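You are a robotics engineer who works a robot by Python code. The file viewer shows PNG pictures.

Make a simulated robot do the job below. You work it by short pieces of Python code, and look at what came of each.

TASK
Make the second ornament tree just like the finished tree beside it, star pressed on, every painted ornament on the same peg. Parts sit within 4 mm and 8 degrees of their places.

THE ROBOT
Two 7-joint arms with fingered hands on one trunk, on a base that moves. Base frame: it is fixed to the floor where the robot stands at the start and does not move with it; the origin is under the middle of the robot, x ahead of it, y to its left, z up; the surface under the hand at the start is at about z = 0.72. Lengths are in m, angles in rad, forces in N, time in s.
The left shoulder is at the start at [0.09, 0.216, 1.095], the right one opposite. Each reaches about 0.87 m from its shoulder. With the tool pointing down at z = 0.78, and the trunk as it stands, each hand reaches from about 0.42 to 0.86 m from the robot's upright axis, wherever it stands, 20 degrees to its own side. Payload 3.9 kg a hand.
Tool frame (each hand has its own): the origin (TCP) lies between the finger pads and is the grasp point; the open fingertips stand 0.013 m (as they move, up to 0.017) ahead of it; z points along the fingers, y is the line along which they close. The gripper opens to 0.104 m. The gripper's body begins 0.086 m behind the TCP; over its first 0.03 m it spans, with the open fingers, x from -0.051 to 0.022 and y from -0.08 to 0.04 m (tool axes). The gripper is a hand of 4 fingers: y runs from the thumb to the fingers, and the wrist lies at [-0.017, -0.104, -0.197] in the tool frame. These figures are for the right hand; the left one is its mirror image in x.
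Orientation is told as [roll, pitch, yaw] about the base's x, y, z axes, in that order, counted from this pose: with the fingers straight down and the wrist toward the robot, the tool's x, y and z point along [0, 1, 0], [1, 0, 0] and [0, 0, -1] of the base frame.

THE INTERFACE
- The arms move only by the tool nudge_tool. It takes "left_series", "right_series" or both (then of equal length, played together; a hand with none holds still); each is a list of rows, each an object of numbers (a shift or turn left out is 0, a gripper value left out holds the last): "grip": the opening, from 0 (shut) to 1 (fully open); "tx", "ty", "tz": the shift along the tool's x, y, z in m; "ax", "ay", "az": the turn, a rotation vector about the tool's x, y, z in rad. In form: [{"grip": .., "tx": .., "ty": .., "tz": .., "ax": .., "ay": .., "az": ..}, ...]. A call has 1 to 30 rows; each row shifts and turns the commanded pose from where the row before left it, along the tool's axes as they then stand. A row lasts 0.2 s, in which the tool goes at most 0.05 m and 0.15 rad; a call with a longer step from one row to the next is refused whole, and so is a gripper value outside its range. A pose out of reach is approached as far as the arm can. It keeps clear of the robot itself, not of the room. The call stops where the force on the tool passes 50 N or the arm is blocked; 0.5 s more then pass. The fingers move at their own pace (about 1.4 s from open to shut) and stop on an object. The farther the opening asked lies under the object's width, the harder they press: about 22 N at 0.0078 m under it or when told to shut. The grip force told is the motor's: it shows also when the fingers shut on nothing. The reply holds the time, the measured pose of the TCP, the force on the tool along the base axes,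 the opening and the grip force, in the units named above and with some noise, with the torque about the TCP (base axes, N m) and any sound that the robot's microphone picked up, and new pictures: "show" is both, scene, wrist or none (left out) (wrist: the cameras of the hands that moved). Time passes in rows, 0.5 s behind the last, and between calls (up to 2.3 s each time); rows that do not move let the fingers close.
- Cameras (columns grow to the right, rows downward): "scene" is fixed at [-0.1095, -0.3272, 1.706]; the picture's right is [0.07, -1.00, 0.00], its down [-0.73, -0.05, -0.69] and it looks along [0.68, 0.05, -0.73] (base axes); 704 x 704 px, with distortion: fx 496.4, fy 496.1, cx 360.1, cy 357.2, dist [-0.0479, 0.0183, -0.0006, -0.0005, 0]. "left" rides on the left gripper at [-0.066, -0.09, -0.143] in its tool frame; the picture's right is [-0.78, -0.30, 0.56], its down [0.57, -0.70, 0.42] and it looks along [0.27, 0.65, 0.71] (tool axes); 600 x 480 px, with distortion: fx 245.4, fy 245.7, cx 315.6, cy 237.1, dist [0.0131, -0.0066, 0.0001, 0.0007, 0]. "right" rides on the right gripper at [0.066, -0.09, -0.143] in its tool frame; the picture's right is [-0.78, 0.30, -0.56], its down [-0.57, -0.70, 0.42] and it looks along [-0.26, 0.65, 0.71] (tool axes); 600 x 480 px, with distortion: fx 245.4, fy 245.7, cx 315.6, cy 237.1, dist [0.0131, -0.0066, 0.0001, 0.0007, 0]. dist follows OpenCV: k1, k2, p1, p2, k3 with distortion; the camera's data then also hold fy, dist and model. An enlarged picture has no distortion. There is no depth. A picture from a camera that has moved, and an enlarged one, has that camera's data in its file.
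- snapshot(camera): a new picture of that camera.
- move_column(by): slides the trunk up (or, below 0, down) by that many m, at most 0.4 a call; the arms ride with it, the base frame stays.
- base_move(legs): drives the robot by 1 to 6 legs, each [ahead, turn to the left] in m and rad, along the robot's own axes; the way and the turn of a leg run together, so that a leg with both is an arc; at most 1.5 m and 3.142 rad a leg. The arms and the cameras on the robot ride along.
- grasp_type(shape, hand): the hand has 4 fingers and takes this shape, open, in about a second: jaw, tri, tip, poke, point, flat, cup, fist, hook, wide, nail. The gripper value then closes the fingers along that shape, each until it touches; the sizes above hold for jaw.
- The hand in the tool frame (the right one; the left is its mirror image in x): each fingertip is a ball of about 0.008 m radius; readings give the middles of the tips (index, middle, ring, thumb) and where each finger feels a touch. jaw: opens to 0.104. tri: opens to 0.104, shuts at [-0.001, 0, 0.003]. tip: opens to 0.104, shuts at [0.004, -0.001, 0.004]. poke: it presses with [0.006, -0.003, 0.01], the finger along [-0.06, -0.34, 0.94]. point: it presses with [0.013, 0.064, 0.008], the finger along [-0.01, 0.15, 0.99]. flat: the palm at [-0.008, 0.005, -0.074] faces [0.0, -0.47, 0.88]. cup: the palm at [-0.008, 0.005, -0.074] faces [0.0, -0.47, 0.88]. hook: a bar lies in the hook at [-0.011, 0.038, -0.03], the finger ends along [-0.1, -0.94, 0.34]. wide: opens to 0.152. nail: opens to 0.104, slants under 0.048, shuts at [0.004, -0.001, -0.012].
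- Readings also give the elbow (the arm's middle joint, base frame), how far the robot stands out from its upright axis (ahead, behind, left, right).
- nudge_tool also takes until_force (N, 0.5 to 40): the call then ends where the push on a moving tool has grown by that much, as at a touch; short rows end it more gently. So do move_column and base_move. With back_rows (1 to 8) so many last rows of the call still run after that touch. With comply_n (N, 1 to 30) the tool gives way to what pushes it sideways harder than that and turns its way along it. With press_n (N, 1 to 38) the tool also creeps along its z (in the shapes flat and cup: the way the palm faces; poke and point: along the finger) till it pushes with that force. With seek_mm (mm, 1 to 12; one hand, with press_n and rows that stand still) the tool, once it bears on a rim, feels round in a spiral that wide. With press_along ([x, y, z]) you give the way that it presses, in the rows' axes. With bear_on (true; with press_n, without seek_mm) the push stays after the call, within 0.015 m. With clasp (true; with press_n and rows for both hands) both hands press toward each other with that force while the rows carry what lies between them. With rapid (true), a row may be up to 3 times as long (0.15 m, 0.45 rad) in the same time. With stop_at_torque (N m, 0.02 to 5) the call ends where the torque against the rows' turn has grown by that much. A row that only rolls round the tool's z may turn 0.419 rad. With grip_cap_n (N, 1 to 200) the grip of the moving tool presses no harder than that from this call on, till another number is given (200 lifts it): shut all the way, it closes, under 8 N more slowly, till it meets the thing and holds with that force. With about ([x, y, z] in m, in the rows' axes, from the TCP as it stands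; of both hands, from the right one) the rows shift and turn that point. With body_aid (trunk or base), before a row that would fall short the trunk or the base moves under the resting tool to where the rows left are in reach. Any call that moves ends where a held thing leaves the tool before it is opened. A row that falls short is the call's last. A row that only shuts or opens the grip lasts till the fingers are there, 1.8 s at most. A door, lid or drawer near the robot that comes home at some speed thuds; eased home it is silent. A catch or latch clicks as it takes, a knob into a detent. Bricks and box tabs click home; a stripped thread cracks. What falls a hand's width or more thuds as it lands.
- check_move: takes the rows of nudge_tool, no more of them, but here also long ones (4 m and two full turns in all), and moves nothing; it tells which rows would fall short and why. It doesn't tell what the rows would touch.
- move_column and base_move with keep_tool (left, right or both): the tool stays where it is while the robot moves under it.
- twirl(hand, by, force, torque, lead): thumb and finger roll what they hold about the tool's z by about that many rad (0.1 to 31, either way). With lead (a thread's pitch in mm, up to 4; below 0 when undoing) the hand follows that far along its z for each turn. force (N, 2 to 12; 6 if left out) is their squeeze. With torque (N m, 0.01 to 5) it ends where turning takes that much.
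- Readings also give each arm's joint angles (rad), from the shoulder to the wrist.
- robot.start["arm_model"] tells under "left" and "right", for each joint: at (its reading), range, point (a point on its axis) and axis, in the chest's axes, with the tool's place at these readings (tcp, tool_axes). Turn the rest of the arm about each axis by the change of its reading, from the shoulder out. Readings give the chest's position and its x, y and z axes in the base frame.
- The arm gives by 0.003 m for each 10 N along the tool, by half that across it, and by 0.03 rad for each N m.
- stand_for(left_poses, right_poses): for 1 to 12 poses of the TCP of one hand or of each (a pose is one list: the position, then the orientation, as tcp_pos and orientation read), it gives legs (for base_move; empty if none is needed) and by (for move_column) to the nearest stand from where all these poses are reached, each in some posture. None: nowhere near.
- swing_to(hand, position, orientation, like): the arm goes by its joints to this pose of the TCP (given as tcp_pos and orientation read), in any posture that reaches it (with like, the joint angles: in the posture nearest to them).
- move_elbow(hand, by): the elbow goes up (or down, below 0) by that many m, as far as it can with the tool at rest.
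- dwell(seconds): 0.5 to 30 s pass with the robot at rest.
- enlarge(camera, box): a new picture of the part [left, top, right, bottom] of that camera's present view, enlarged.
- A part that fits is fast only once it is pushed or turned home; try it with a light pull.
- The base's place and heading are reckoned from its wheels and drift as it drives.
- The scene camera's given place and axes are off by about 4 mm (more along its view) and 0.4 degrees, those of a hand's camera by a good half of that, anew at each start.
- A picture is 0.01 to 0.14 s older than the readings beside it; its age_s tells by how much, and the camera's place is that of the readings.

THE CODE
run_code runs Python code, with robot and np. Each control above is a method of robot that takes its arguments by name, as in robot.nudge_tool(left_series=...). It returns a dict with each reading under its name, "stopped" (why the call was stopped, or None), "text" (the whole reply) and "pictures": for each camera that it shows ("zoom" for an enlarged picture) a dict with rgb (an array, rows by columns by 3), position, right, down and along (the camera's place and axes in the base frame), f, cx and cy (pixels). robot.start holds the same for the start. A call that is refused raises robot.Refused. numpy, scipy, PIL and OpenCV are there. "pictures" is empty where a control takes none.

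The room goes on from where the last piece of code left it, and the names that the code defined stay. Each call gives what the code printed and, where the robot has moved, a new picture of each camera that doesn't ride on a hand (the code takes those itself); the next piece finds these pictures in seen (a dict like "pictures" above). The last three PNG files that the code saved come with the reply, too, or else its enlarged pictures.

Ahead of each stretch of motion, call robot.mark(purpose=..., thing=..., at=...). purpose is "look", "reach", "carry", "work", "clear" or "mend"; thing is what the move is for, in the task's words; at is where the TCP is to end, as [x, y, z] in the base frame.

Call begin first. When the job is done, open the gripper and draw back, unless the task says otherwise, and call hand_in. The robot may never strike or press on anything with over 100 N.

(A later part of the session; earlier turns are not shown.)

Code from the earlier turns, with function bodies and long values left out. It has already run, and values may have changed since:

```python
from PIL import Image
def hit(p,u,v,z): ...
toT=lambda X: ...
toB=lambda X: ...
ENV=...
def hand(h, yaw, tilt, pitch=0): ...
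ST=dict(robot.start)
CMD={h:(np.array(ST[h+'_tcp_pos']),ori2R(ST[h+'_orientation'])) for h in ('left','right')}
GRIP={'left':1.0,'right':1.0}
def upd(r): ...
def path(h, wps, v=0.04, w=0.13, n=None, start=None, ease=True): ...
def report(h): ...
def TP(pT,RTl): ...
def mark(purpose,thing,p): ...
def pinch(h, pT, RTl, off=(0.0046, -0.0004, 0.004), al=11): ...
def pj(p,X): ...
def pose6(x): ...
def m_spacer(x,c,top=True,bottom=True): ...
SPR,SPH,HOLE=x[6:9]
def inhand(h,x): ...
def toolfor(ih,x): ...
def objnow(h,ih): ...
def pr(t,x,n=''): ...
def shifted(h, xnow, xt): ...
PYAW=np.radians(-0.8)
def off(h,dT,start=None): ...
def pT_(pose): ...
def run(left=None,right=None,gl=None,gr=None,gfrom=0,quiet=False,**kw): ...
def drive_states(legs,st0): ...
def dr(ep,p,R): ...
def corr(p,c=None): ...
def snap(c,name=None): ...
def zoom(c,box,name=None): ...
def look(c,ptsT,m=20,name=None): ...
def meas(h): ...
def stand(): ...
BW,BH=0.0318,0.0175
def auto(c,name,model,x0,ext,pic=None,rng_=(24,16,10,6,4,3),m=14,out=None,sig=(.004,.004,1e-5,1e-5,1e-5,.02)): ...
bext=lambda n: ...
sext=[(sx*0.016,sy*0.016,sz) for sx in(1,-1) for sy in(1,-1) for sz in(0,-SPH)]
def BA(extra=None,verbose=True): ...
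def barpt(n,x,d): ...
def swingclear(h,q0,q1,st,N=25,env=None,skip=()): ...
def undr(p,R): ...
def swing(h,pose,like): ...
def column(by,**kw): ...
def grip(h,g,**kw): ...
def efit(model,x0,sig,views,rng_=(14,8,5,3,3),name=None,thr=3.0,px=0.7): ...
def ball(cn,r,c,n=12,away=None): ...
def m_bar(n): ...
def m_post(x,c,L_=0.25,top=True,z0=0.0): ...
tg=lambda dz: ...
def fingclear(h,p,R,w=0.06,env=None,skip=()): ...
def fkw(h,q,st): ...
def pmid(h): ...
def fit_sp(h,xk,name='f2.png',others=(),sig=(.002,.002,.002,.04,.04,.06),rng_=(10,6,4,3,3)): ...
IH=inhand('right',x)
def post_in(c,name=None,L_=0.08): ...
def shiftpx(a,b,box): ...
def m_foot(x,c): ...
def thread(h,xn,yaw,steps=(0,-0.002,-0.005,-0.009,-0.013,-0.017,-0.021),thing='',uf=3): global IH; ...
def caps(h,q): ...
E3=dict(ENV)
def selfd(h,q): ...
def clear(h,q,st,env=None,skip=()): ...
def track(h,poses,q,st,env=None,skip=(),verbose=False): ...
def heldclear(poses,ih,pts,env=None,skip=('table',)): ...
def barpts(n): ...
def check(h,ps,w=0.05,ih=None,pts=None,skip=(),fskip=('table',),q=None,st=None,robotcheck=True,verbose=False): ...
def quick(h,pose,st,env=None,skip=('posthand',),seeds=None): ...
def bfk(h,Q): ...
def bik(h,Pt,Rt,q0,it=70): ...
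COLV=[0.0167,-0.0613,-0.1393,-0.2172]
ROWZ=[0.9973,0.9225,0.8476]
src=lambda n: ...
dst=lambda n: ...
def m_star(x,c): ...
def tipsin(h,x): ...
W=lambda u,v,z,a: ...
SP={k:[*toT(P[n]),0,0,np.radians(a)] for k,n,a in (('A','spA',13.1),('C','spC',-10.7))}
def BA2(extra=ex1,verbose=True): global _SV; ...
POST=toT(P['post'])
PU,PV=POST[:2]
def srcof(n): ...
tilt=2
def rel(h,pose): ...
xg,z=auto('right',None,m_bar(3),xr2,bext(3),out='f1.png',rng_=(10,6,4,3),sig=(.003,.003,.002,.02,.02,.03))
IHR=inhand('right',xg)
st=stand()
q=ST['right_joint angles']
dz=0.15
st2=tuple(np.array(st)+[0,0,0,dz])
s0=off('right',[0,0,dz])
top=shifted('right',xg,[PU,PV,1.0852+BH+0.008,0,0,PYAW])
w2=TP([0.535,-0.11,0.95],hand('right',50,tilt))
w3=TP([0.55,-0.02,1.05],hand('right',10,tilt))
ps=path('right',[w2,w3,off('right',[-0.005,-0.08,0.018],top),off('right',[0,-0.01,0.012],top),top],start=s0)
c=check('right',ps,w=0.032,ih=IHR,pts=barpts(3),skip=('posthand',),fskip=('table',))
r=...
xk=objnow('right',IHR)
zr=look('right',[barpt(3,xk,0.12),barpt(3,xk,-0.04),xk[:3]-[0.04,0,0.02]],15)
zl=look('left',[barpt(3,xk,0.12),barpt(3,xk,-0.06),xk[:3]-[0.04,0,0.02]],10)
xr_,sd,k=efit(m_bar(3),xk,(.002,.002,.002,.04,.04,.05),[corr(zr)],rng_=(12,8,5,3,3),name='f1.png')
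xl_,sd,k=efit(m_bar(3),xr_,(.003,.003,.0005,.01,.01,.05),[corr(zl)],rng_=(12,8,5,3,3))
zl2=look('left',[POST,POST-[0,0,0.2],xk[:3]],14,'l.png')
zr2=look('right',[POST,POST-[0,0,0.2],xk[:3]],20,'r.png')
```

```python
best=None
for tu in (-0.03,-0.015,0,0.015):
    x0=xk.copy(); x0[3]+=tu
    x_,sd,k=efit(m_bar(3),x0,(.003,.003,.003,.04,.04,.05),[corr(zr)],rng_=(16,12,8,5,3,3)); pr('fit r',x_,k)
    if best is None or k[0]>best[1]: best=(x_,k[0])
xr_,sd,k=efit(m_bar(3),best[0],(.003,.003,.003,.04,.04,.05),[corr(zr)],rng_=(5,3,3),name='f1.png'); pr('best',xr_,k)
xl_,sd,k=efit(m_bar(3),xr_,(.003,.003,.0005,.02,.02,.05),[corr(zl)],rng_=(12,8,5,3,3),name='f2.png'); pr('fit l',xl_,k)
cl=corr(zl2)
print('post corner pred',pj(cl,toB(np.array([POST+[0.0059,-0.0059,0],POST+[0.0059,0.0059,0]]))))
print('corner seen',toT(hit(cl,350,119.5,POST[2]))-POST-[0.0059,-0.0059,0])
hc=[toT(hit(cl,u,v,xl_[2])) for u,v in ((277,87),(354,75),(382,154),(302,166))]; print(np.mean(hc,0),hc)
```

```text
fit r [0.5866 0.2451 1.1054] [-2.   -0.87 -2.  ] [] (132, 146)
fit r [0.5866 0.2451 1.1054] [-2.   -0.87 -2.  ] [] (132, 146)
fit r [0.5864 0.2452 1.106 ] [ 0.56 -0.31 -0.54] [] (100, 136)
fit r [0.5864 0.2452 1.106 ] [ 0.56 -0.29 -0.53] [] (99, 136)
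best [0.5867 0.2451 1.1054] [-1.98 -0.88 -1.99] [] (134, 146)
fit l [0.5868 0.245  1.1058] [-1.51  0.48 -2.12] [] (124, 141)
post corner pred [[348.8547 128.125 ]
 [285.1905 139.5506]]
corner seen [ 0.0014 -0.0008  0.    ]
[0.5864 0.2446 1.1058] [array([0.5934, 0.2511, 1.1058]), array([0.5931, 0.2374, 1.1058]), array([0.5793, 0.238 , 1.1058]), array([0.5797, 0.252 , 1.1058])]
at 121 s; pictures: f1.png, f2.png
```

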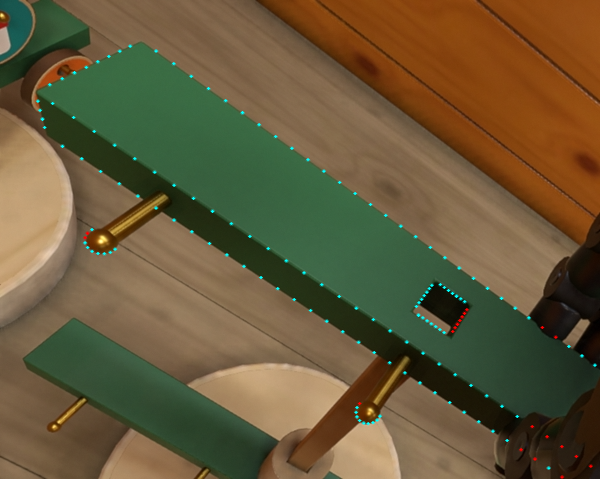

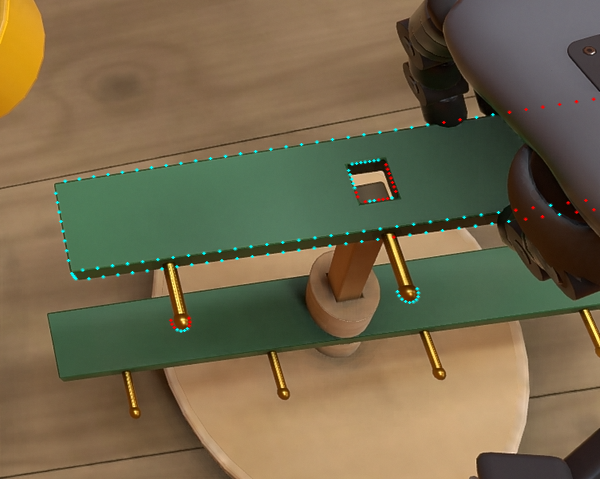

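```python
cr=corr(zr2)
print([toT(hit(cr,u,v,POST[2]))-POST for u,v in ((395,80),(420,98),(450,119))])
xp,sd,k=efit(lambda x,c:m_post(x,c,0.18,False,0.07),[*POST,0,0,PYAW],[.003,.003,1e-5,1e-5,1e-5,.01],[cr],rng_=(14,8,5,3),name='f1.png',thr=1.5); pr('post r',xp,k)
print(tipsin('right',xr_), ST['right_touch'] if 'right_touch' in ST else None)
print([k for k in ST if 'touch' in k])
print(r['text'])
```

```text
[array([0.0126, 0.0054, 0.    ]), array([0.0124, 0.    , 0.    ]), array([ 0.0122, -0.0065,  0.    ])]
post r [0.5818 0.2446 1.0852] [ 0.   -0.   -0.76] [] (40, 41)
[[ 0.0199 -0.0344 -0.003 ]
 [ 0.0215 -0.053  -0.0041]
 [ 0.0199 -0.0732 -0.0016]
 [-0.0224 -0.0439 -0.0014]] [[0.0098, 0.0168, 0.0042], [-0.0111, 0.0127, 0.0042], [-0.0304, 0.0111, 0.0009], [0.0006, -0.0175, 0.0026]]
['left_touch', 'right_touch']
clock: 120.6
left_tcp_pos: [0.66, 0.1437, 1.43]
left_orientation: [-0.312, 0.0, -0.137]
left_wrist_force: [-0.2, 0.1, 0.3]
left_torque: [0.01, -0.02, -0.01]
left_width: 0.0078
left_finger_force: 15.8
left_shape: tri
left_fingertips: [[-0.0079, 0.0106, 0.003], [0.0109, 0.0066, 0.0032], [0.03, -0.0041, -0.065], [-0.0004, -0.015, 0.0021]]
left_touch: [[-0.0077, 0.0051, 0.0025], [0.0105, 0.0021, 0.0026], -, [0.0006, -0.0089, 0.0026]]
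left_joint angles: [1.393, 0.949, -0.483, 1.677, 1.365, -1.67, 0.911]
left_elbow: [0.3787, 0.4017, 1.3641]
right_tcp_pos: [0.6199, -0.0083, 1.1077]
right_orientation: [0.03, -0.01, -0.318]
right_wrist_force: [0.5, 0.4, -0.5]
right_torque: [0.01, -0.02, 0.0]
right_width: 0.0214
right_finger_force: 22.1
right_shape: jaw
right_fingertips: [[0.0076, 0.0188, 0.0044], [-0.0111, 0.0193, 0.0043], [-0.031, 0.0164, 0.0005], [0.0008, -0.024, 0.0024]]
right_touch: [[0.0098, 0.0168, 0.0042], [-0.0111, 0.0127, 0.0042], [-0.0304, 0.0111, 0.0009], [0.0006, -0.0175, 0.0026]]
right_joint angles: [0.892, 0.541, -0.913, 1.95, 0.415, -1.831, 1.464]
right_elbow: [0.3631, -0.2881, 1.1778]
right joints allow a turn about the tool's z of: [1.396, -4.363]
trunk travel left (down, up): [-0.768, 0.172]
robot x, y, heading: [0.0457, 0.0301, -0.011]
stands out: [0.664, 0.24, 0.46, 0.383]
chest position: [0.0475, 0.0299, 1.3161]
chest axes: [[0.9999, -0.0119, -0.0003], [0.0119, 0.9999, 0.0003], [0.0003, -0.0003, 1.0]]
at 121 s; pictures: f1.png
```

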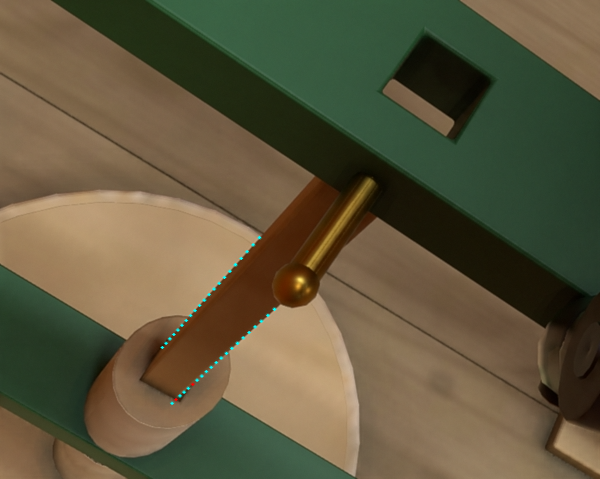

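```python
xn=np.array([0.5852,0.2454,1.1056,np.radians(-1.8),np.radians(-0.2),np.radians(-2.05)])
xk,r=thread('right',xn,PYAW,steps=(0,-0.002,-0.005,-0.009,-0.013,-0.017,-0.022),thing='3-peg bar',uf=3)
if not r['stopped']:
    dz=xk[2]-0.918
    mark('carry','3-peg bar',CMD['right'][0]-[0,0,dz])
    ps=path('right',[off('right',[0,0,-(dz-0.008)])],v=0.02)
    r=run(right=ps); xk=objnow('right',IH); pr('kin',xk)
    if not r['stopped']:
        r=run(right=[off('right',[0,0,-d]) for d in (0.003,0.006,0.009,0.012)],until_force=3); xk=objnow('right',IH); pr('kin',xk)
snap('right','r.png'); look('left',[POST,POST-[0,0.12,0.2],POST-[0,-0.12,0.2]],14,'l.png')
```

```text
right T [0.5829 0.2019 1.101 ] err mm [0. 0. 0.] rot deg [ 0.28 -0.16 -0.05] F [ 0.8 -0.4 -0.1] w 0.0214 gf 21.9 q [ 0.85  0.56 -0.91  1.98  0.4  -1.79  1.46] chest z 1.3156
["stopped in row 5 (right hand): the force on the tool changed by as much as was asked; the commanded pose now lies on the row's line, as far along as the tool got"]
kin [0.5807 0.2455 1.1002] [ 0.06  0.14 -1.09] []
at 122 s; pictures: scene, r.png, l.png
```

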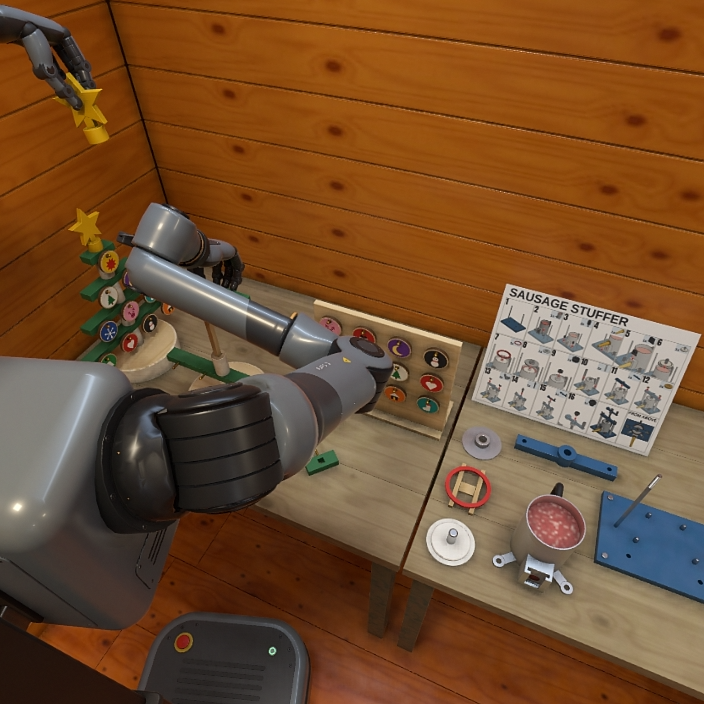

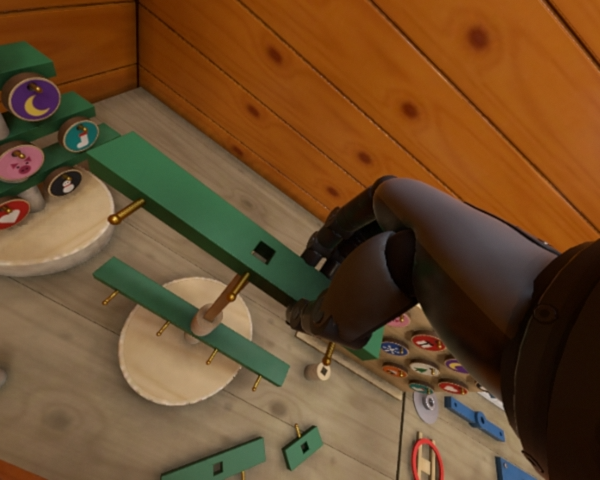

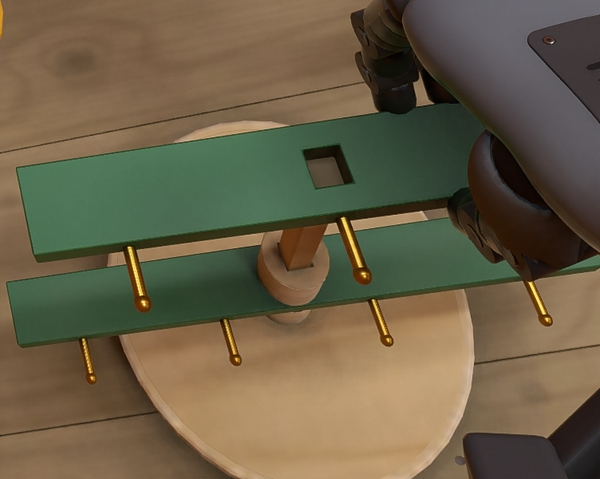

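```python
zr=look('right',[barpt(3,xk,0.12),barpt(3,xk,-0.04),xk[:3]-[0.04,0,0.02]],15)
zl=look('left',[barpt(3,xk,0.12),barpt(3,xk,-0.06),xk[:3]-[0.04,0,0.02]],10)
best=None
for tu in (-0.02,0,0.02):
    x0=xk.copy(); x0[3]+=tu
    x_,sd,k=efit(m_bar(3),x0,(.003,.003,.003,.04,.04,.05),[corr(zr)],rng_=(16,12,8,5,3,3))
    if best is None or k[0]>best[1]: best=(x_,k[0])
xr_=best[0]; pr('right',xr_,best[1])
xl_,sd,k=efit(m_bar(3),xr_,(.003,.003,.0005,.02,.02,.05),[corr(zl)],rng_=(12,8,5,3,3)); pr('fit l',xl_,k)
zl2=look('left',[POST,xk[:3]],12,'l.png'); zr2=look('right',[POST,xk[:3]],22,'r.png')
print(tipsin('right',xr_))
```

```text
right [0.5823 0.2451 1.1015] [ 2.05 -0.28 -1.17] [] 129
fit l [0.5835 0.245  1.1019] [ 1.55  0.98 -1.43] [] (120, 141)
[[ 0.0198 -0.0342 -0.003 ]
 [ 0.0215 -0.0529 -0.0035]
 [ 0.0199 -0.073  -0.0003]
 [-0.0225 -0.0438 -0.0014]]
at 122 s; pictures: l.png, r.png
```

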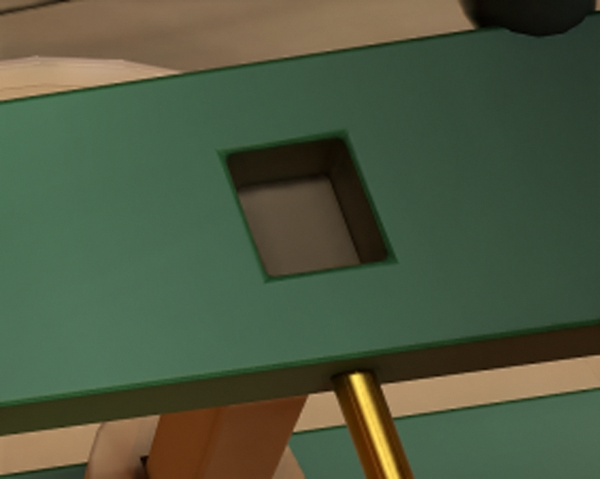

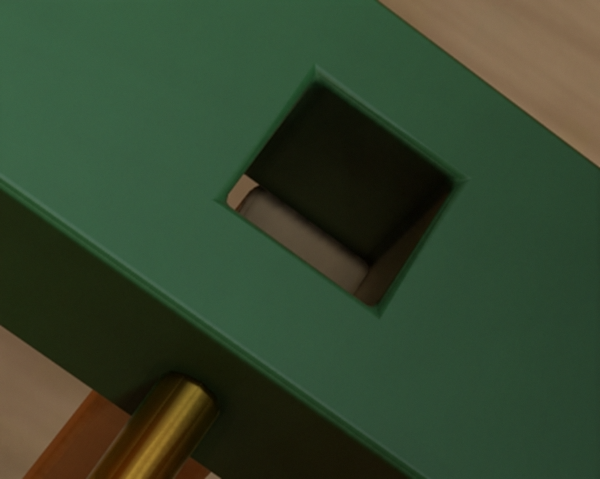

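```python
xn=np.array([PU-0.0009,PV+0.0005,1.1017,np.radians(1.6),np.radians(0.2),np.radians(-1.3)])
xk,r=thread('right',xn,PYAW,steps=(0.0005,-0.001,-0.004,-0.008,-0.012,-0.016,-0.020),thing='3-peg bar',uf=4)
if not r['stopped']:
    dz=xk[2]-0.918
    mark('carry','3-peg bar',CMD['right'][0]-[0,0,dz])
    ps=path('right',[off('right',[0,0,-(dz-0.008)])],v=0.02)
    r=run(right=ps); xk=objnow('right',IH); pr('kin',xk)
    if not r['stopped']:
        r=run(right=[off('right',[0,0,-d]) for d in (0.003,0.006,0.009,0.012)],until_force=3); xk=objnow('right',IH); pr('kin',xk)
snap('right','r.png'); look('left',[POST,POST-[0,0.12,0.2],POST-[0,-0.12,0.2]],14,'l.png')
```

```text
right T [0.5844 0.2017 1.0812] err mm [ 0.3  0.4 -1. ] rot deg [ 0.24 -0.15 -0.19] F [ 2.7  0.8 -0.1] w 0.0213 gf 22.1 q [ 0.84  0.55 -0.94  1.95  0.38 -1.77  1.46] chest z 1.3157
kin [0.5831 0.2445 1.0806] [-0.04  0.02 -0.95] [] 
right T [0.5836 0.2024 0.9262] err mm [-0.5  1.  -1.4] rot deg [ 0.24 -0.08 -0.24] F [ 2.4 -0.4 -0.5] w 0.0213 gf 21.9 q [ 0.69  0.52 -1.14  1.71  0.18 -1.45  1.57] chest z 1.316
kin [0.5823 0.2452 0.9256] [-0.04  0.08 -0.99] [] 
right T [0.5849 0.2013 0.9183] err mm [0. 0. 0.] rot deg [ 0.34 -0.17 -0.13] F [2.2 0.8 1.2] w 0.0213 gf 22.3 q [ 0.68  0.51 -1.15  1.7   0.16 -1.43  1.57] chest z 1.316
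["stopped in row 4 (right hand): the force on the tool changed by as much as was asked; the commanded pose now lies on the row's line, as far along as the tool got"]
kin [0.5835 0.2441 0.9178] [ 0.06 -0.01 -0.88] []
at 128 s; pictures: scene, r.png, l.png
```

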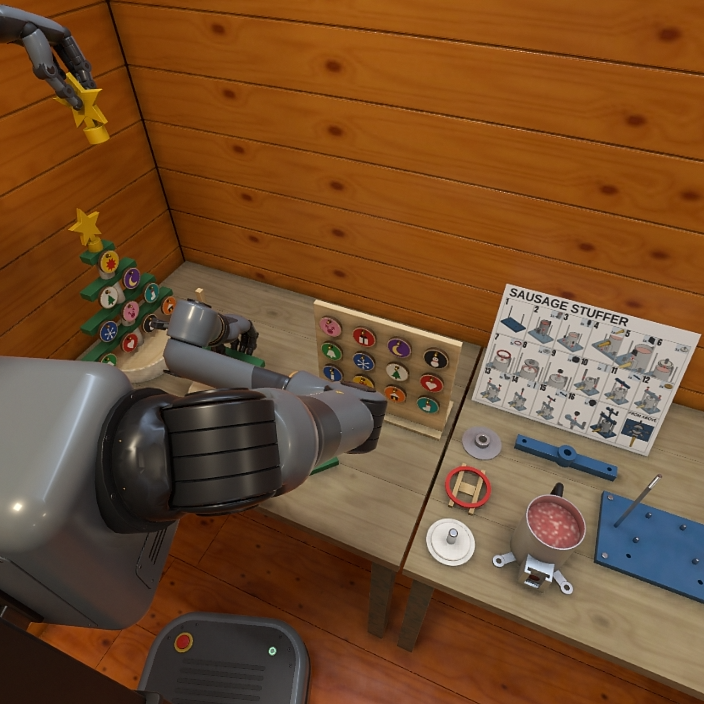

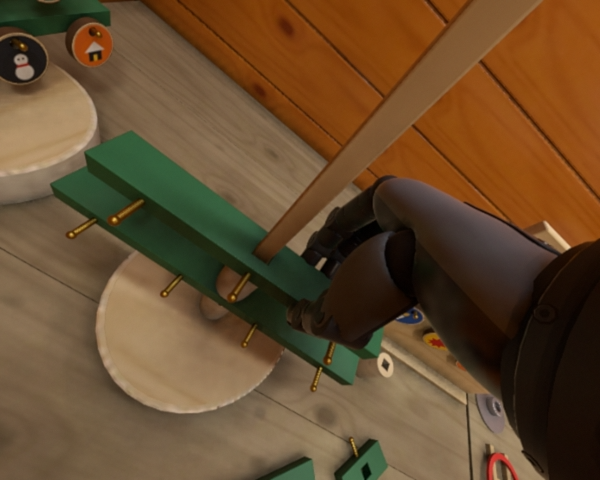

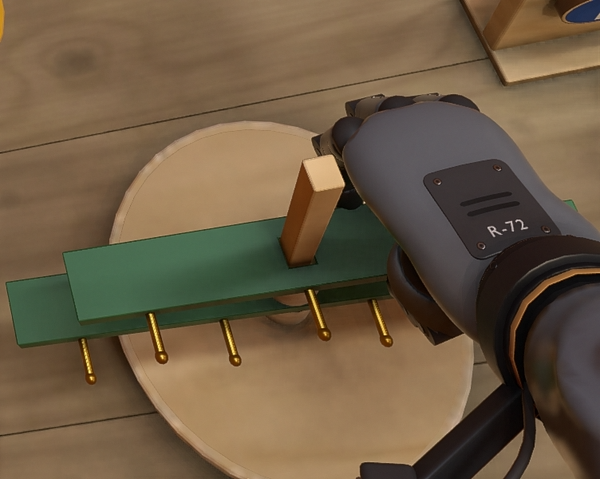

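```python
mark('clear','3-peg bar',CMD['right'][0]+[0,0,0.04])
grip('right',0.5)
ENV['bar3']=E3['bar3']
xb,z=auto('left',None,m_bar(3),[PU,PV,0.918,0,0,PYAW],bext(3),out='f1.png',rng_=(10,6,4,3),sig=(.003,.003,.002,.03,.03,.03)); pr('bar3',xb)
zz=look('left',[[0.636,-0.007,0.75],[0.72,0.07,0.73],[0.70,-0.1,0.73],[0.6,-0.05,0.72]],12,'l.png')
zs=zoom('scene',[300,360,460,460],'s.png')
```

```text
right T [0.5835 0.2002 0.9175] err mm [-1.4 -1.1 -0.8] rot deg [ 0.23 -0.07 -0.1 ] F [-0.3  0.1 -0.2] w 0.0511 gf 0.0 q [ 0.68  0.51 -1.15  1.69  0.16 -1.43  1.57] chest z 1.316
 tips [[0.0098, 0.0338, 0.0046], [-0.0102, 0.0336, 0.0041], [-0.032, 0.0345, 0.001], [0.0001, -0.0348, 0.0028]] touch [[0.0094, 0.0156, 0.0052], [-0.0117, 0.0134, 0.0046], [-0.0316, 0.0127, 0.0001], [0.0003, -0.0183, 0.0027]] None
left None shift mm [ 2.9 -2.1 -0.9] yaw -2.0 (123, 143)
bar3 [0.5857 0.2422 0.9171] [-2.03  1.1  -2.01] []
at 130 s; pictures: scene, f1.png, l.png, s.png
```

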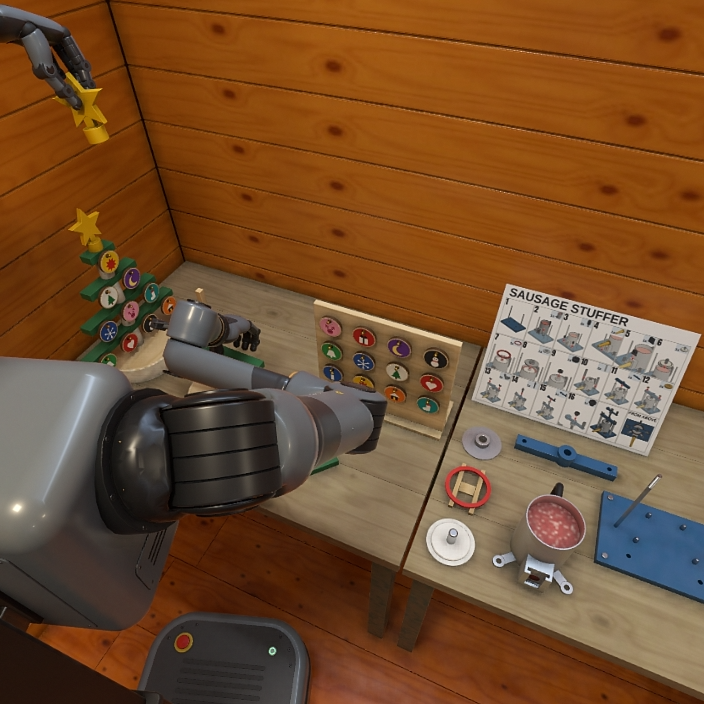

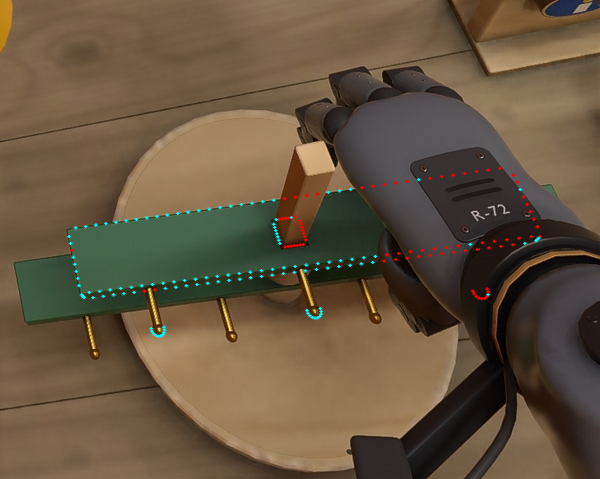

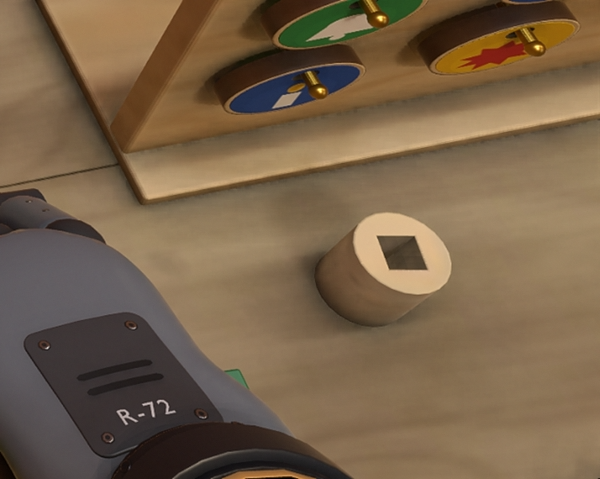

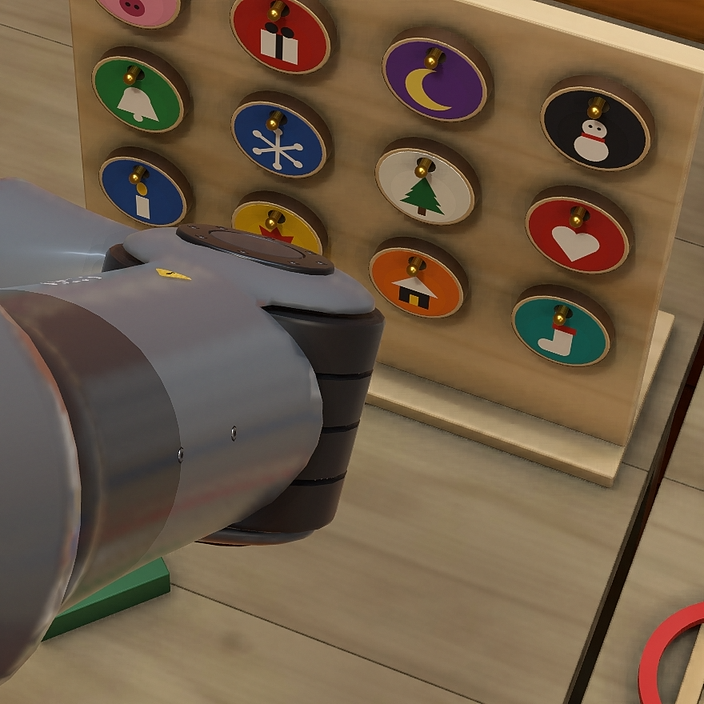

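```python
cz=corr(zz); print(toT(hit(cz,143,203,0.7225)),toT(hit(cz,590,122,0.7225)))
xs,z=auto('left',None,m_spacer,SP['C'],sext,out='f1.png',rng_=(16,10,6,4,3),sig=(.004,.004,1e-5,1e-5,1e-5,.05)); pr('spC',xs)
ENV['rail']=([0.676,-0.26,0.7],[0.75,0.062,0.732]); ENV.pop('spC',None)
st=stand(); q=ST['right_joint angles']
for yaw in (-20,-32,-45):
  for dz in (0,-0.06):
    st2=tuple(np.array(st)+[0,0,0,dz])
    g=pinch('right',[SP['C'][0],SP['C'][1],0.758],hand('right',yaw,32))
    zt=pT_(g)[1][:,2]
    pre=off('right',-0.06*zt+[-0.01,0,0.0],g)
    s0=off('right',[0,0,0]); 
    w=[off('right',[0,-0.01,0.04]),TP([0.57,0.08,0.96],hand('right',-8,12)),TP([0.585,-0.02,0.88],hand('right',yaw+8,26)),pre,g]
    ps=path('right',w)
    print('yaw',yaw,'dz',dz); c=check('right',ps,w=0.055,st=st2,robotcheck=(dz==0),fskip=('table','bar3'))
    ih=(g[1].T@(pose6(SP['C'])[0]-g[0]),g[1].T@pose6(SP['C'])[1])
    top=toolfor(ih,[PU,PV,1.0852+SPH+0.006,0,0,PYAW]); seat=toolfor(ih,[PU,PV,0.9737,0,0,PYAW])
    ps=path('right',[pre,TP([0.58,0.03,1.0],pT_(top)[1]),off('right',[0,-0.05,0.012],top),off('right',[0,0,0.008],top),top],start=g)
    c=check('right',ps,w=0.032,st=st2,q=c[2],robotcheck=False,skip=('posthand',))
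    c=check('right',path('right',[seat],start=top,v=0.02),w=0.032,st=st2,q=c[2],robotcheck=False,fskip=('table',))
```

```text
[0.6882 0.0556 0.7225] [ 0.6876 -0.1288  0.7225]
left None shift mm [ 3.6 -2.4  0. ] yaw -10.8 (135, 141)
spC [ 0.6395 -0.0091  0.7778] [  0.    -0.   -10.76] [] 
yaw -20 dz 0
right 13 rows arm (0.017, 'palm', 'post', 0) margin 0.35 ik True end [ 0.07  0.65 -0.77  1.42 -0.27 -0.66  2.22] | fingers (0.001, 'idx0', 'discs', 11) | held (9,) | every row is in reach
right 16 rows arm (0.03, 'palm', 'discs', 0) margin 0.16 ik True end [ 0.81  0.57 -0.91  2.05  0.33 -1.68  2.09] | fingers (0.014, 'idx0', 'discs', 0) | held (9,) | every (unchecked)
right 11 rows arm (0.022, 'palm', 'post', 6) margin 0.34 ik True end [ 0.62  0.55 -1.13  1.79  0.07 -1.32  2.23] | fingers (0.004, 'ring', 'bar3', 10) | held (9,) | every (unchecked)
yaw -20 dz -0.06
right 13 rows arm (0.017, 'palm', 'post', 0) margin 0.22 ik True end [ 0.01  0.7  -0.68  1.66 -0.15 -0.81  2.06] | fingers (0.001, 'idx0', 'discs', 11) | held (9,) | every (unchecked)
right 16 rows arm (0.03, 'palm', 'discs', 0) margin 0.09 ik True end [ 1.    0.66 -0.9   2.09  0.54 -1.74  2.16] | fingers (0.014, 'idx0', 'discs', 0) | held (9,) | every (unchecked)
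right 11 rows arm (0.022, 'palm', 'post', 6) margin 0.28 ik True end [ 0.77  0.64 -1.16  1.93  0.23 -1.42  2.28] | fingers (0.004, 'ring', 'bar3', 10) | held (9,) | every (unchecked)
yaw -32 dz 0
right 14 rows arm (0.017, 'palm', 'post', 0) margin 0.35 ik True end [ 0.1   0.61 -0.82  1.42 -0.33 -0.86  2.43] | fingers (0.008, 'idx0', 'discs', 13) | held (9,) | every row is in reach
right 16 rows arm (0.045, 'palm', 'discs', 0) margin 0.19 ik True end [ 1.1   0.69 -1.17  2.05  0.53 -1.73  2.53] | fingers (0.023, 'idx0', 'discs', 0) | held (9,) | every (unchecked)
right 11 rows arm (0.021, 'palm', 'post', 6) margin 0.29 ik True end [ 0.92  0.6  -1.44  1.79  0.25 -1.45  2.67] | fingers (0.004, 'th', 'post', 2) | held (9,) | every (unchecked)
yaw -32 dz -0.06
right 14 rows arm (0.017, 'palm', 'post', 0) margin 0.22 ik True end [ 0.05  0.67 -0.74  1.66 -0.24 -0.99  2.29] | fingers (0.008, 'idx0', 'discs', 13) | held (9,) | every (unchecked)
right 16 rows arm (0.045, 'palm', 'discs', 0) margin 0.11 ik True end [ 1.29  0.77 -1.18  2.09  0.75 -1.74  2.57] | fingers (0.023, 'idx0', 'discs', 0) | held (9,) | every (unchecked)
right 11 rows arm (0.021, 'palm', 'post', 6) margin 0.28 ik True end [ 1.09  0.68 -1.47  1.93  0.41 -1.51  2.71] | fingers (0.004, 'th', 'post', 2) | held (9,) | every (unchecked)
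yaw -45 dz 0
right 14 rows arm (0.017, 'palm', 'post', 0) margin 0.35 ik True end [ 0.14  0.56 -0.87  1.4  -0.32 -1.06  2.61] | fingers (0.017, 'idx0', 'discs', 13) | held (9,) | every row is in reach
right 16 rows arm (0.06, 'palm', 'discs', 0) margin 0.06 ik True end [ 1.4   0.69 -1.42  2.01  0.8  -1.76  2.91] | fingers (0.033, 'idx', 'discs', 0) | held (9,) | every (unchecked)
right 11 rows arm (0.02, 'palm', 'post', 6) margin 0.08 ik True end [ 0.99  0.51 -1.48  1.73  0.35 -1.61  2.88] | fingers (0.003, 'th', 'post', 2) | held (9,) | every (unchecked)
yaw -45 dz -0.06
right 14 rows arm (0.017, 'palm', 'post', 0) margin 0.23 ik True end [ 0.1   0.62 -0.79  1.63 -0.26 -1.2   2.49] | fingers (0.017, 'idx0', 'discs', 13) | held (9,) | every (unchecked)
right 16 rows arm (0.06, 'palm', 'discs', 0) margin 0.09 ik True end [ 1.57  0.75 -1.41  2.04  0.98 -1.76  2.91] | fingers (0.033, 'idx', 'discs', 0) | held (9,) | every (unchecked)
right 11 rows arm (0.02, 'palm', 'post', 6) margin 0.08 ik True end [ 1.14  0.58 -1.48  1.86  0.5  -1.68  2.91] | fingers (0.003, 'th', 'post', 2) | held (9,) | every (unchecked)
at 130 s; pictures: scene, f1.png
```

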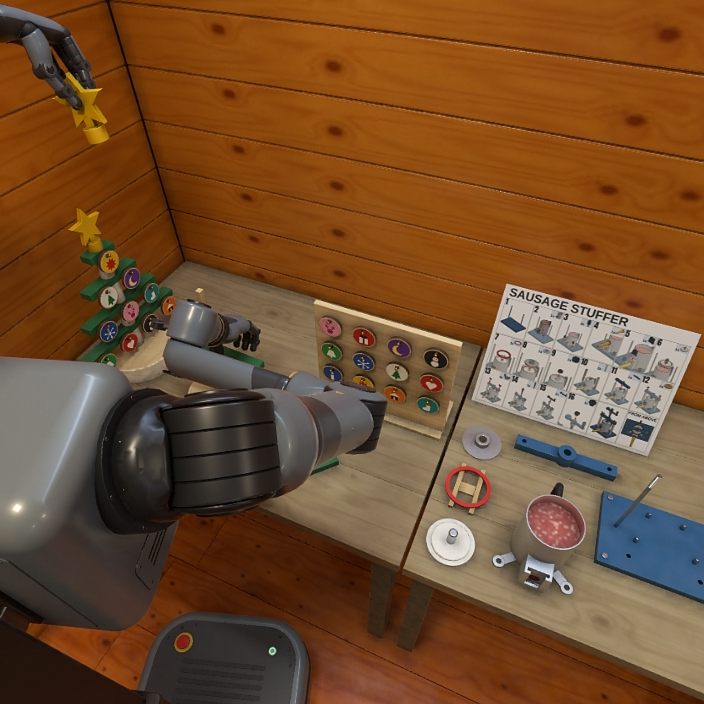

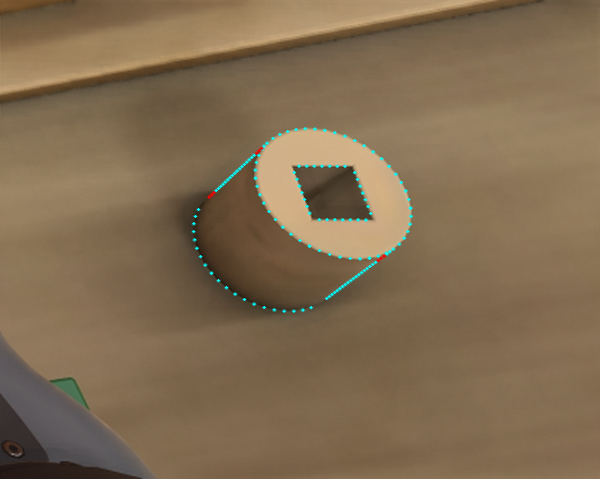

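```python
yaw=-35
g=pinch('right',[SP['C'][0],SP['C'][1],0.758],hand('right',yaw,32)); zt=pT_(g)[1][:,2]
pre=off('right',-0.065*zt+[-0.015,0,0.0],g)
w=[off('right',[0,-0.008,0.035]),TP([0.57,0.09,0.955],hand('right',-8,10)),TP([0.58,-0.01,0.885],hand('right',yaw+8,26)),pre]
ps=path('right',w); c=check('right',ps,w=0.055,fskip=('table','bar3')); print(fingclear('right',*pre,w=0.104), pT_(pre)[0])
print([fingclear('right',*p,w=0.052,env={'bar3':ENV['bar3']})[0] for p in ps[:6]])
if c[0]>0.012 and c[1]:
    mark('reach','spacer',g[0])
    run(right=ps)
    upd(robot.grasp_type(shape='tip',hand='right')); GRIP['right']=1.0; report('right')
    xr,z=auto('right',None,m_spacer,SP['C'],sext,out='f1.png',rng_=(24,16,10,6,4,3),sig=(.004,.004,1e-5,1e-5,1e-5,.05)); pr('spC',xr)
    snap('right','r.png')
```

```text
right 12 rows arm (0.017, 'palm', 'post', 0) margin 0.38 ik True end [-0.03  0.78 -0.79  1.75 -0.28 -1.02  2.45] | fingers (0.024, 'idx0', 'post', 0) | held (9,) | every row is in reach
(0.022, 'idx', 'discs') [ 0.5973 -0.0395  0.8141]
[0.003, 0.021, 0.021, 0.027, 0.047, 0.067]
right T [ 0.5979 -0.0415  0.8144] err mm [ 0.6 -2.   0.3] rot deg [ 0.17 -0.27 -0.05] F [ 0.3  1.  -0.5] w 0.0517 gf 0.0 q [-0.05  0.77 -0.77  1.75 -0.29 -1.01  2.43] chest z 1.317
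right T [ 0.5979 -0.0416  0.8145] err mm [ 0.6 -2.1  0.5] rot deg [ 0.09 -0.27  0.01] F [ 0.2 -1.4 -0.2] w 0.0978 gf 0.0 q [-0.05  0.77 -0.77  1.75 -0.29 -1.01  2.43] chest z 1.3169
right None shift mm [ 2.1 -1.7  0. ] yaw -11.0 (136, 143)
spC [ 0.638  -0.0084  0.7778] [ -0.    -0.   -11.03] []
at 134 s; pictures: scene, f1.png, r.png
```

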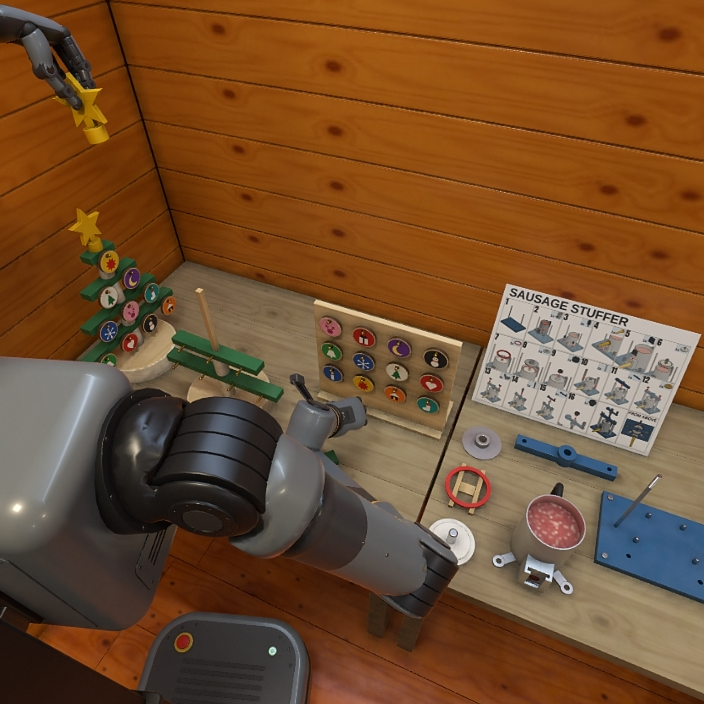

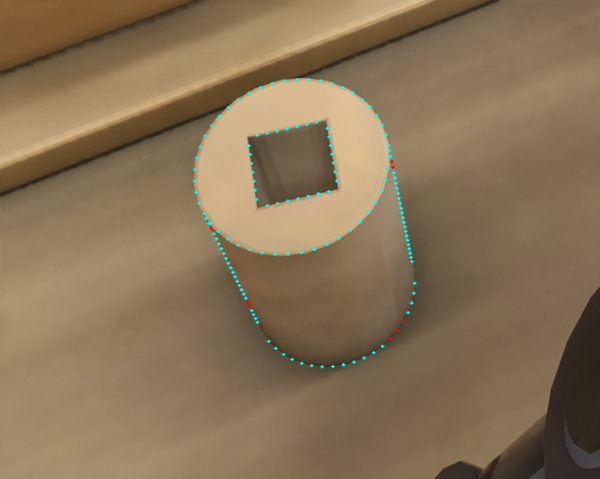

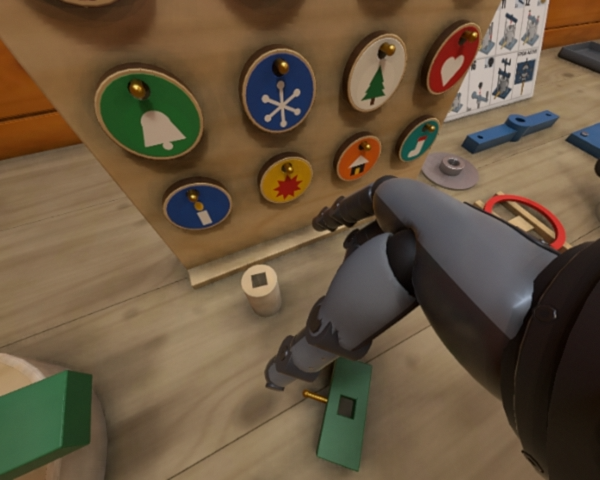

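```python
DV={}
CELL={'pig':(0,0),'gift':(0,1),'moon':(0,2),'snowman':(0,3),'bell':(1,0),'flake':(1,1),'tree':(1,2),'heart':(1,3),'candle':(2,0),'burst':(2,1),'house':(2,2),'sock':(2,3)}
def cellpts(n): 
    r_,c_=CELL[n]; return [[0.692,COLV[c_]+a,ROWZ[r_]-0.018+b] for a in(-0.028,0.028) for b in(-0.028,0.028)]
for n in CELL:
    DV[n]=[]
    for c in ('right','left','scene'):
        if c=='right' and CELL[n][0]==0: continue
        try: DV[n].append(look(c,cellpts(n),4))
        except Exception as e: print(n,c,str(e)[:60])
gm=pinch('right',[xr[0],xr[1],0.758],hand('right',yaw,32)); gc=rel('right',gm); zt=pT_(gc)[1][:,2]
ps=path('right',[off('right',-0.03*zt+[-0.004,0,0],gc),gc],v=0.014); ps+=[ps[-1]]
print(check('right',ps,w=0.055))
mark('reach','spacer',gc[0])
r=run(right=ps,gr=0.52)
xr2,z=auto('right',None,m_spacer,xr,sext,out='f1.png',rng_=(16,10,6,4,3),sig=(.004,.004,1e-5,1e-5,1e-5,.05)); print(tipsin('right',xr2)); snap('right','r.png')
```

```text
snowman left 617 is not a number from 0 to 600
right 8 rows arm (0.038, 'palm', 'discs', 6) margin 0.53 ik True end [ 0.11  0.6  -0.84  1.41 -0.32 -0.9   2.47] | fingers (0.009, 'idx0', 'discs', 5) | held (9,) | every row is in reach
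(0.009, True, array([ 0.1091,  0.6002, -0.8353,  1.4119, -0.3228, -0.903 ,  2.4742]))
right T [ 0.6346 -0.0112  0.7583] err mm [ 1.3 -0.2  0. ] rot deg [-0.06 -0.13  0.1 ] F [-0.1  0.1 -0.1] w 0.0519 gf 0.0 q [ 0.11  0.6  -0.83  1.42 -0.32 -0.9   2.46] chest z 1.3175
right None shift mm [ 0.2  0.7 -0. ] yaw -11.1 (110, 119)
[[ 0.0307 -0.0131 -0.0209]
 [-0.0202 -0.0323  0.0136]
 [-0.0347 -0.0466  0.012 ]
 [-0.0319  0.016  -0.0184]]
at 147 s; pictures: scene, f1.png, r.png
```

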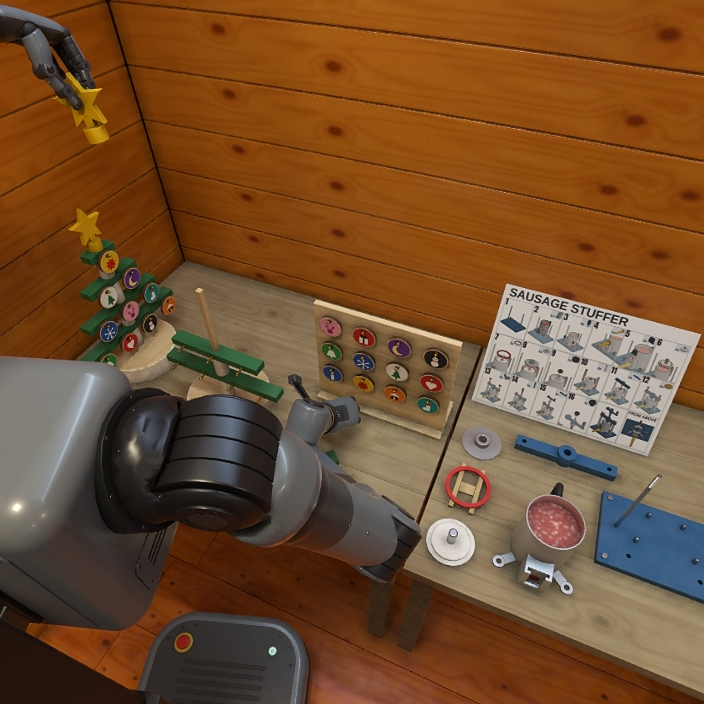

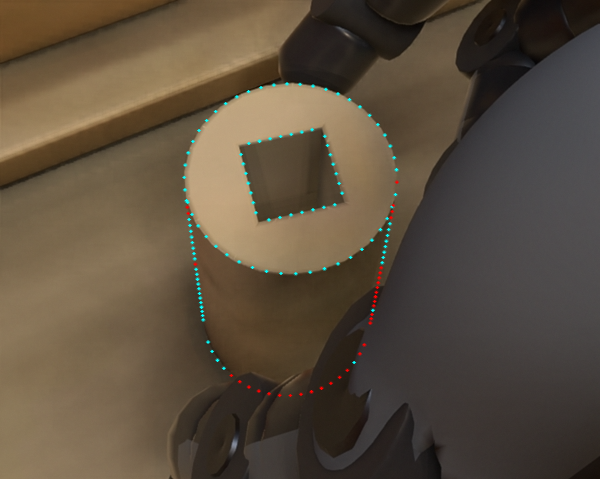

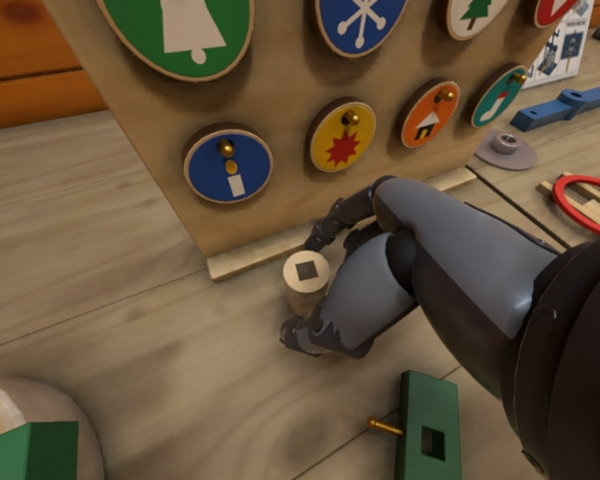

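```python
grip('right',0.0,grip_cap_n=12)
xg,vs=fit_sp('right',xr2,name='f1.png'); IHR=inhand('right',xg); print(tipsin('right',xg))
top=shifted('right',xg,[PU,PV,1.0852+SPH+0.008,0,0,PYAW])
zt=pT_(CMD['right'])[1][:,2]
w=[off('right',[-0.012,-0.004,0.03]),off('right',[-0.045,-0.01,0.10]),TP([0.575,0.04,1.03],pT_(top)[1]),off('right',[0,-0.06,0.014],top),off('right',[0,-0.004,0.008],top),top]
ps=path('right',w); sppts=[(a,b,c) for a in(-.016,.016) for b in(-.016,.016) for c in(0,-SPH)]
c=check('right',ps,w=0.032,ih=IHR,pts=sppts,skip=('posthand',))
```

```text
right T [ 0.6347 -0.0113  0.7583] err mm [ 1.4 -0.2  0. ] rot deg [-0.04 -0.13  0.06] F [-1.   0.2  1. ] w 0.0256 gf 12.5 q [ 0.11  0.6  -0.83  1.42 -0.32 -0.9   2.46] chest z 1.3175
 tips [[0.0075, 0.0176, 0.0043], [-0.0112, -0.0035, -0.0505], [-0.0306, -0.0067, -0.0595], [-0.0013, -0.0242, 0.003]] touch [[0.007, 0.013, 0.0039], None, None, [-0.0012, -0.0176, 0.0023]] None
fit [ 0.6371 -0.0072  0.7796] [  0.17  -0.34 -16.22] [] (46, 61)
[[ 0.0182 -0.0053 -0.0229]
 [-0.0177 -0.0362  0.0165]
 [-0.0308 -0.0534  0.0146]
 [-0.0226  0.0072 -0.0219]]
right 16 rows arm (0.045, 'palm', 'discs', 0) margin 0.16 ik True end [ 1.03  0.66 -1.11  2.04  0.49 -1.73  2.43] | fingers (0.021, 'idx0', 'discs', 0) | held (0.015, 'post', 15) | every row is in reach
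at 149 s; pictures: scene, f1.png
```

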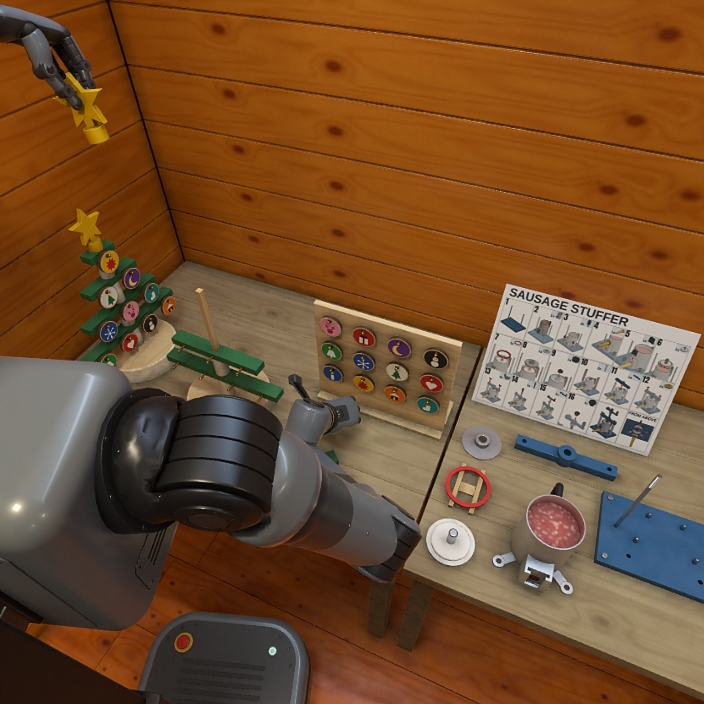

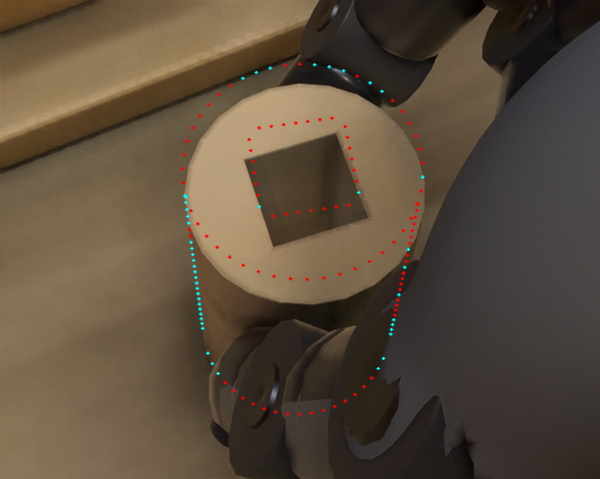

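```python
def multifit(model,x0,sig,vs,starts,rng_=(24,16,10,6,4,3),name=None):
    best=None
    for d in starts:
        x_,sd,k=efit(model,np.array(x0)+np.array(d),sig,vs,rng_=rng_)
        if best is None or k[0]>best[1][0]: best=(x_,k)
    x_,sd,k=efit(model,best[0],sig,vs,rng_=(4,3),name=name); return x_,k
zl=corr(look('left',[xr2[:3],xr2[:3]-[0,0,0.06]],14))
xg,k=multifit(m_spacer,xr2,(.004,.004,.001,.05,.05,.1),vs,[[0,0,0,0,0,0],[-0.003,0.001,0,0,0,0.1],[-0.003,0.002,0,0,-0.03,0.05]],name='f1.png'); pr('fit',xg,k); print(tipsin('right',xg))
Image.fromarray(zl['rgb']).save('l.png')
```

```text
fit [ 0.6352 -0.0067  0.7768] [-0.46 -2.69 -6.94] [] (115, 120)
[[ 0.0182 -0.0083 -0.021 ]
 [-0.0205 -0.0333  0.0199]
 [-0.0363 -0.0481  0.0186]
 [-0.02    0.0106 -0.0183]]
at 149 s; pictures: f1.png, l.png
```

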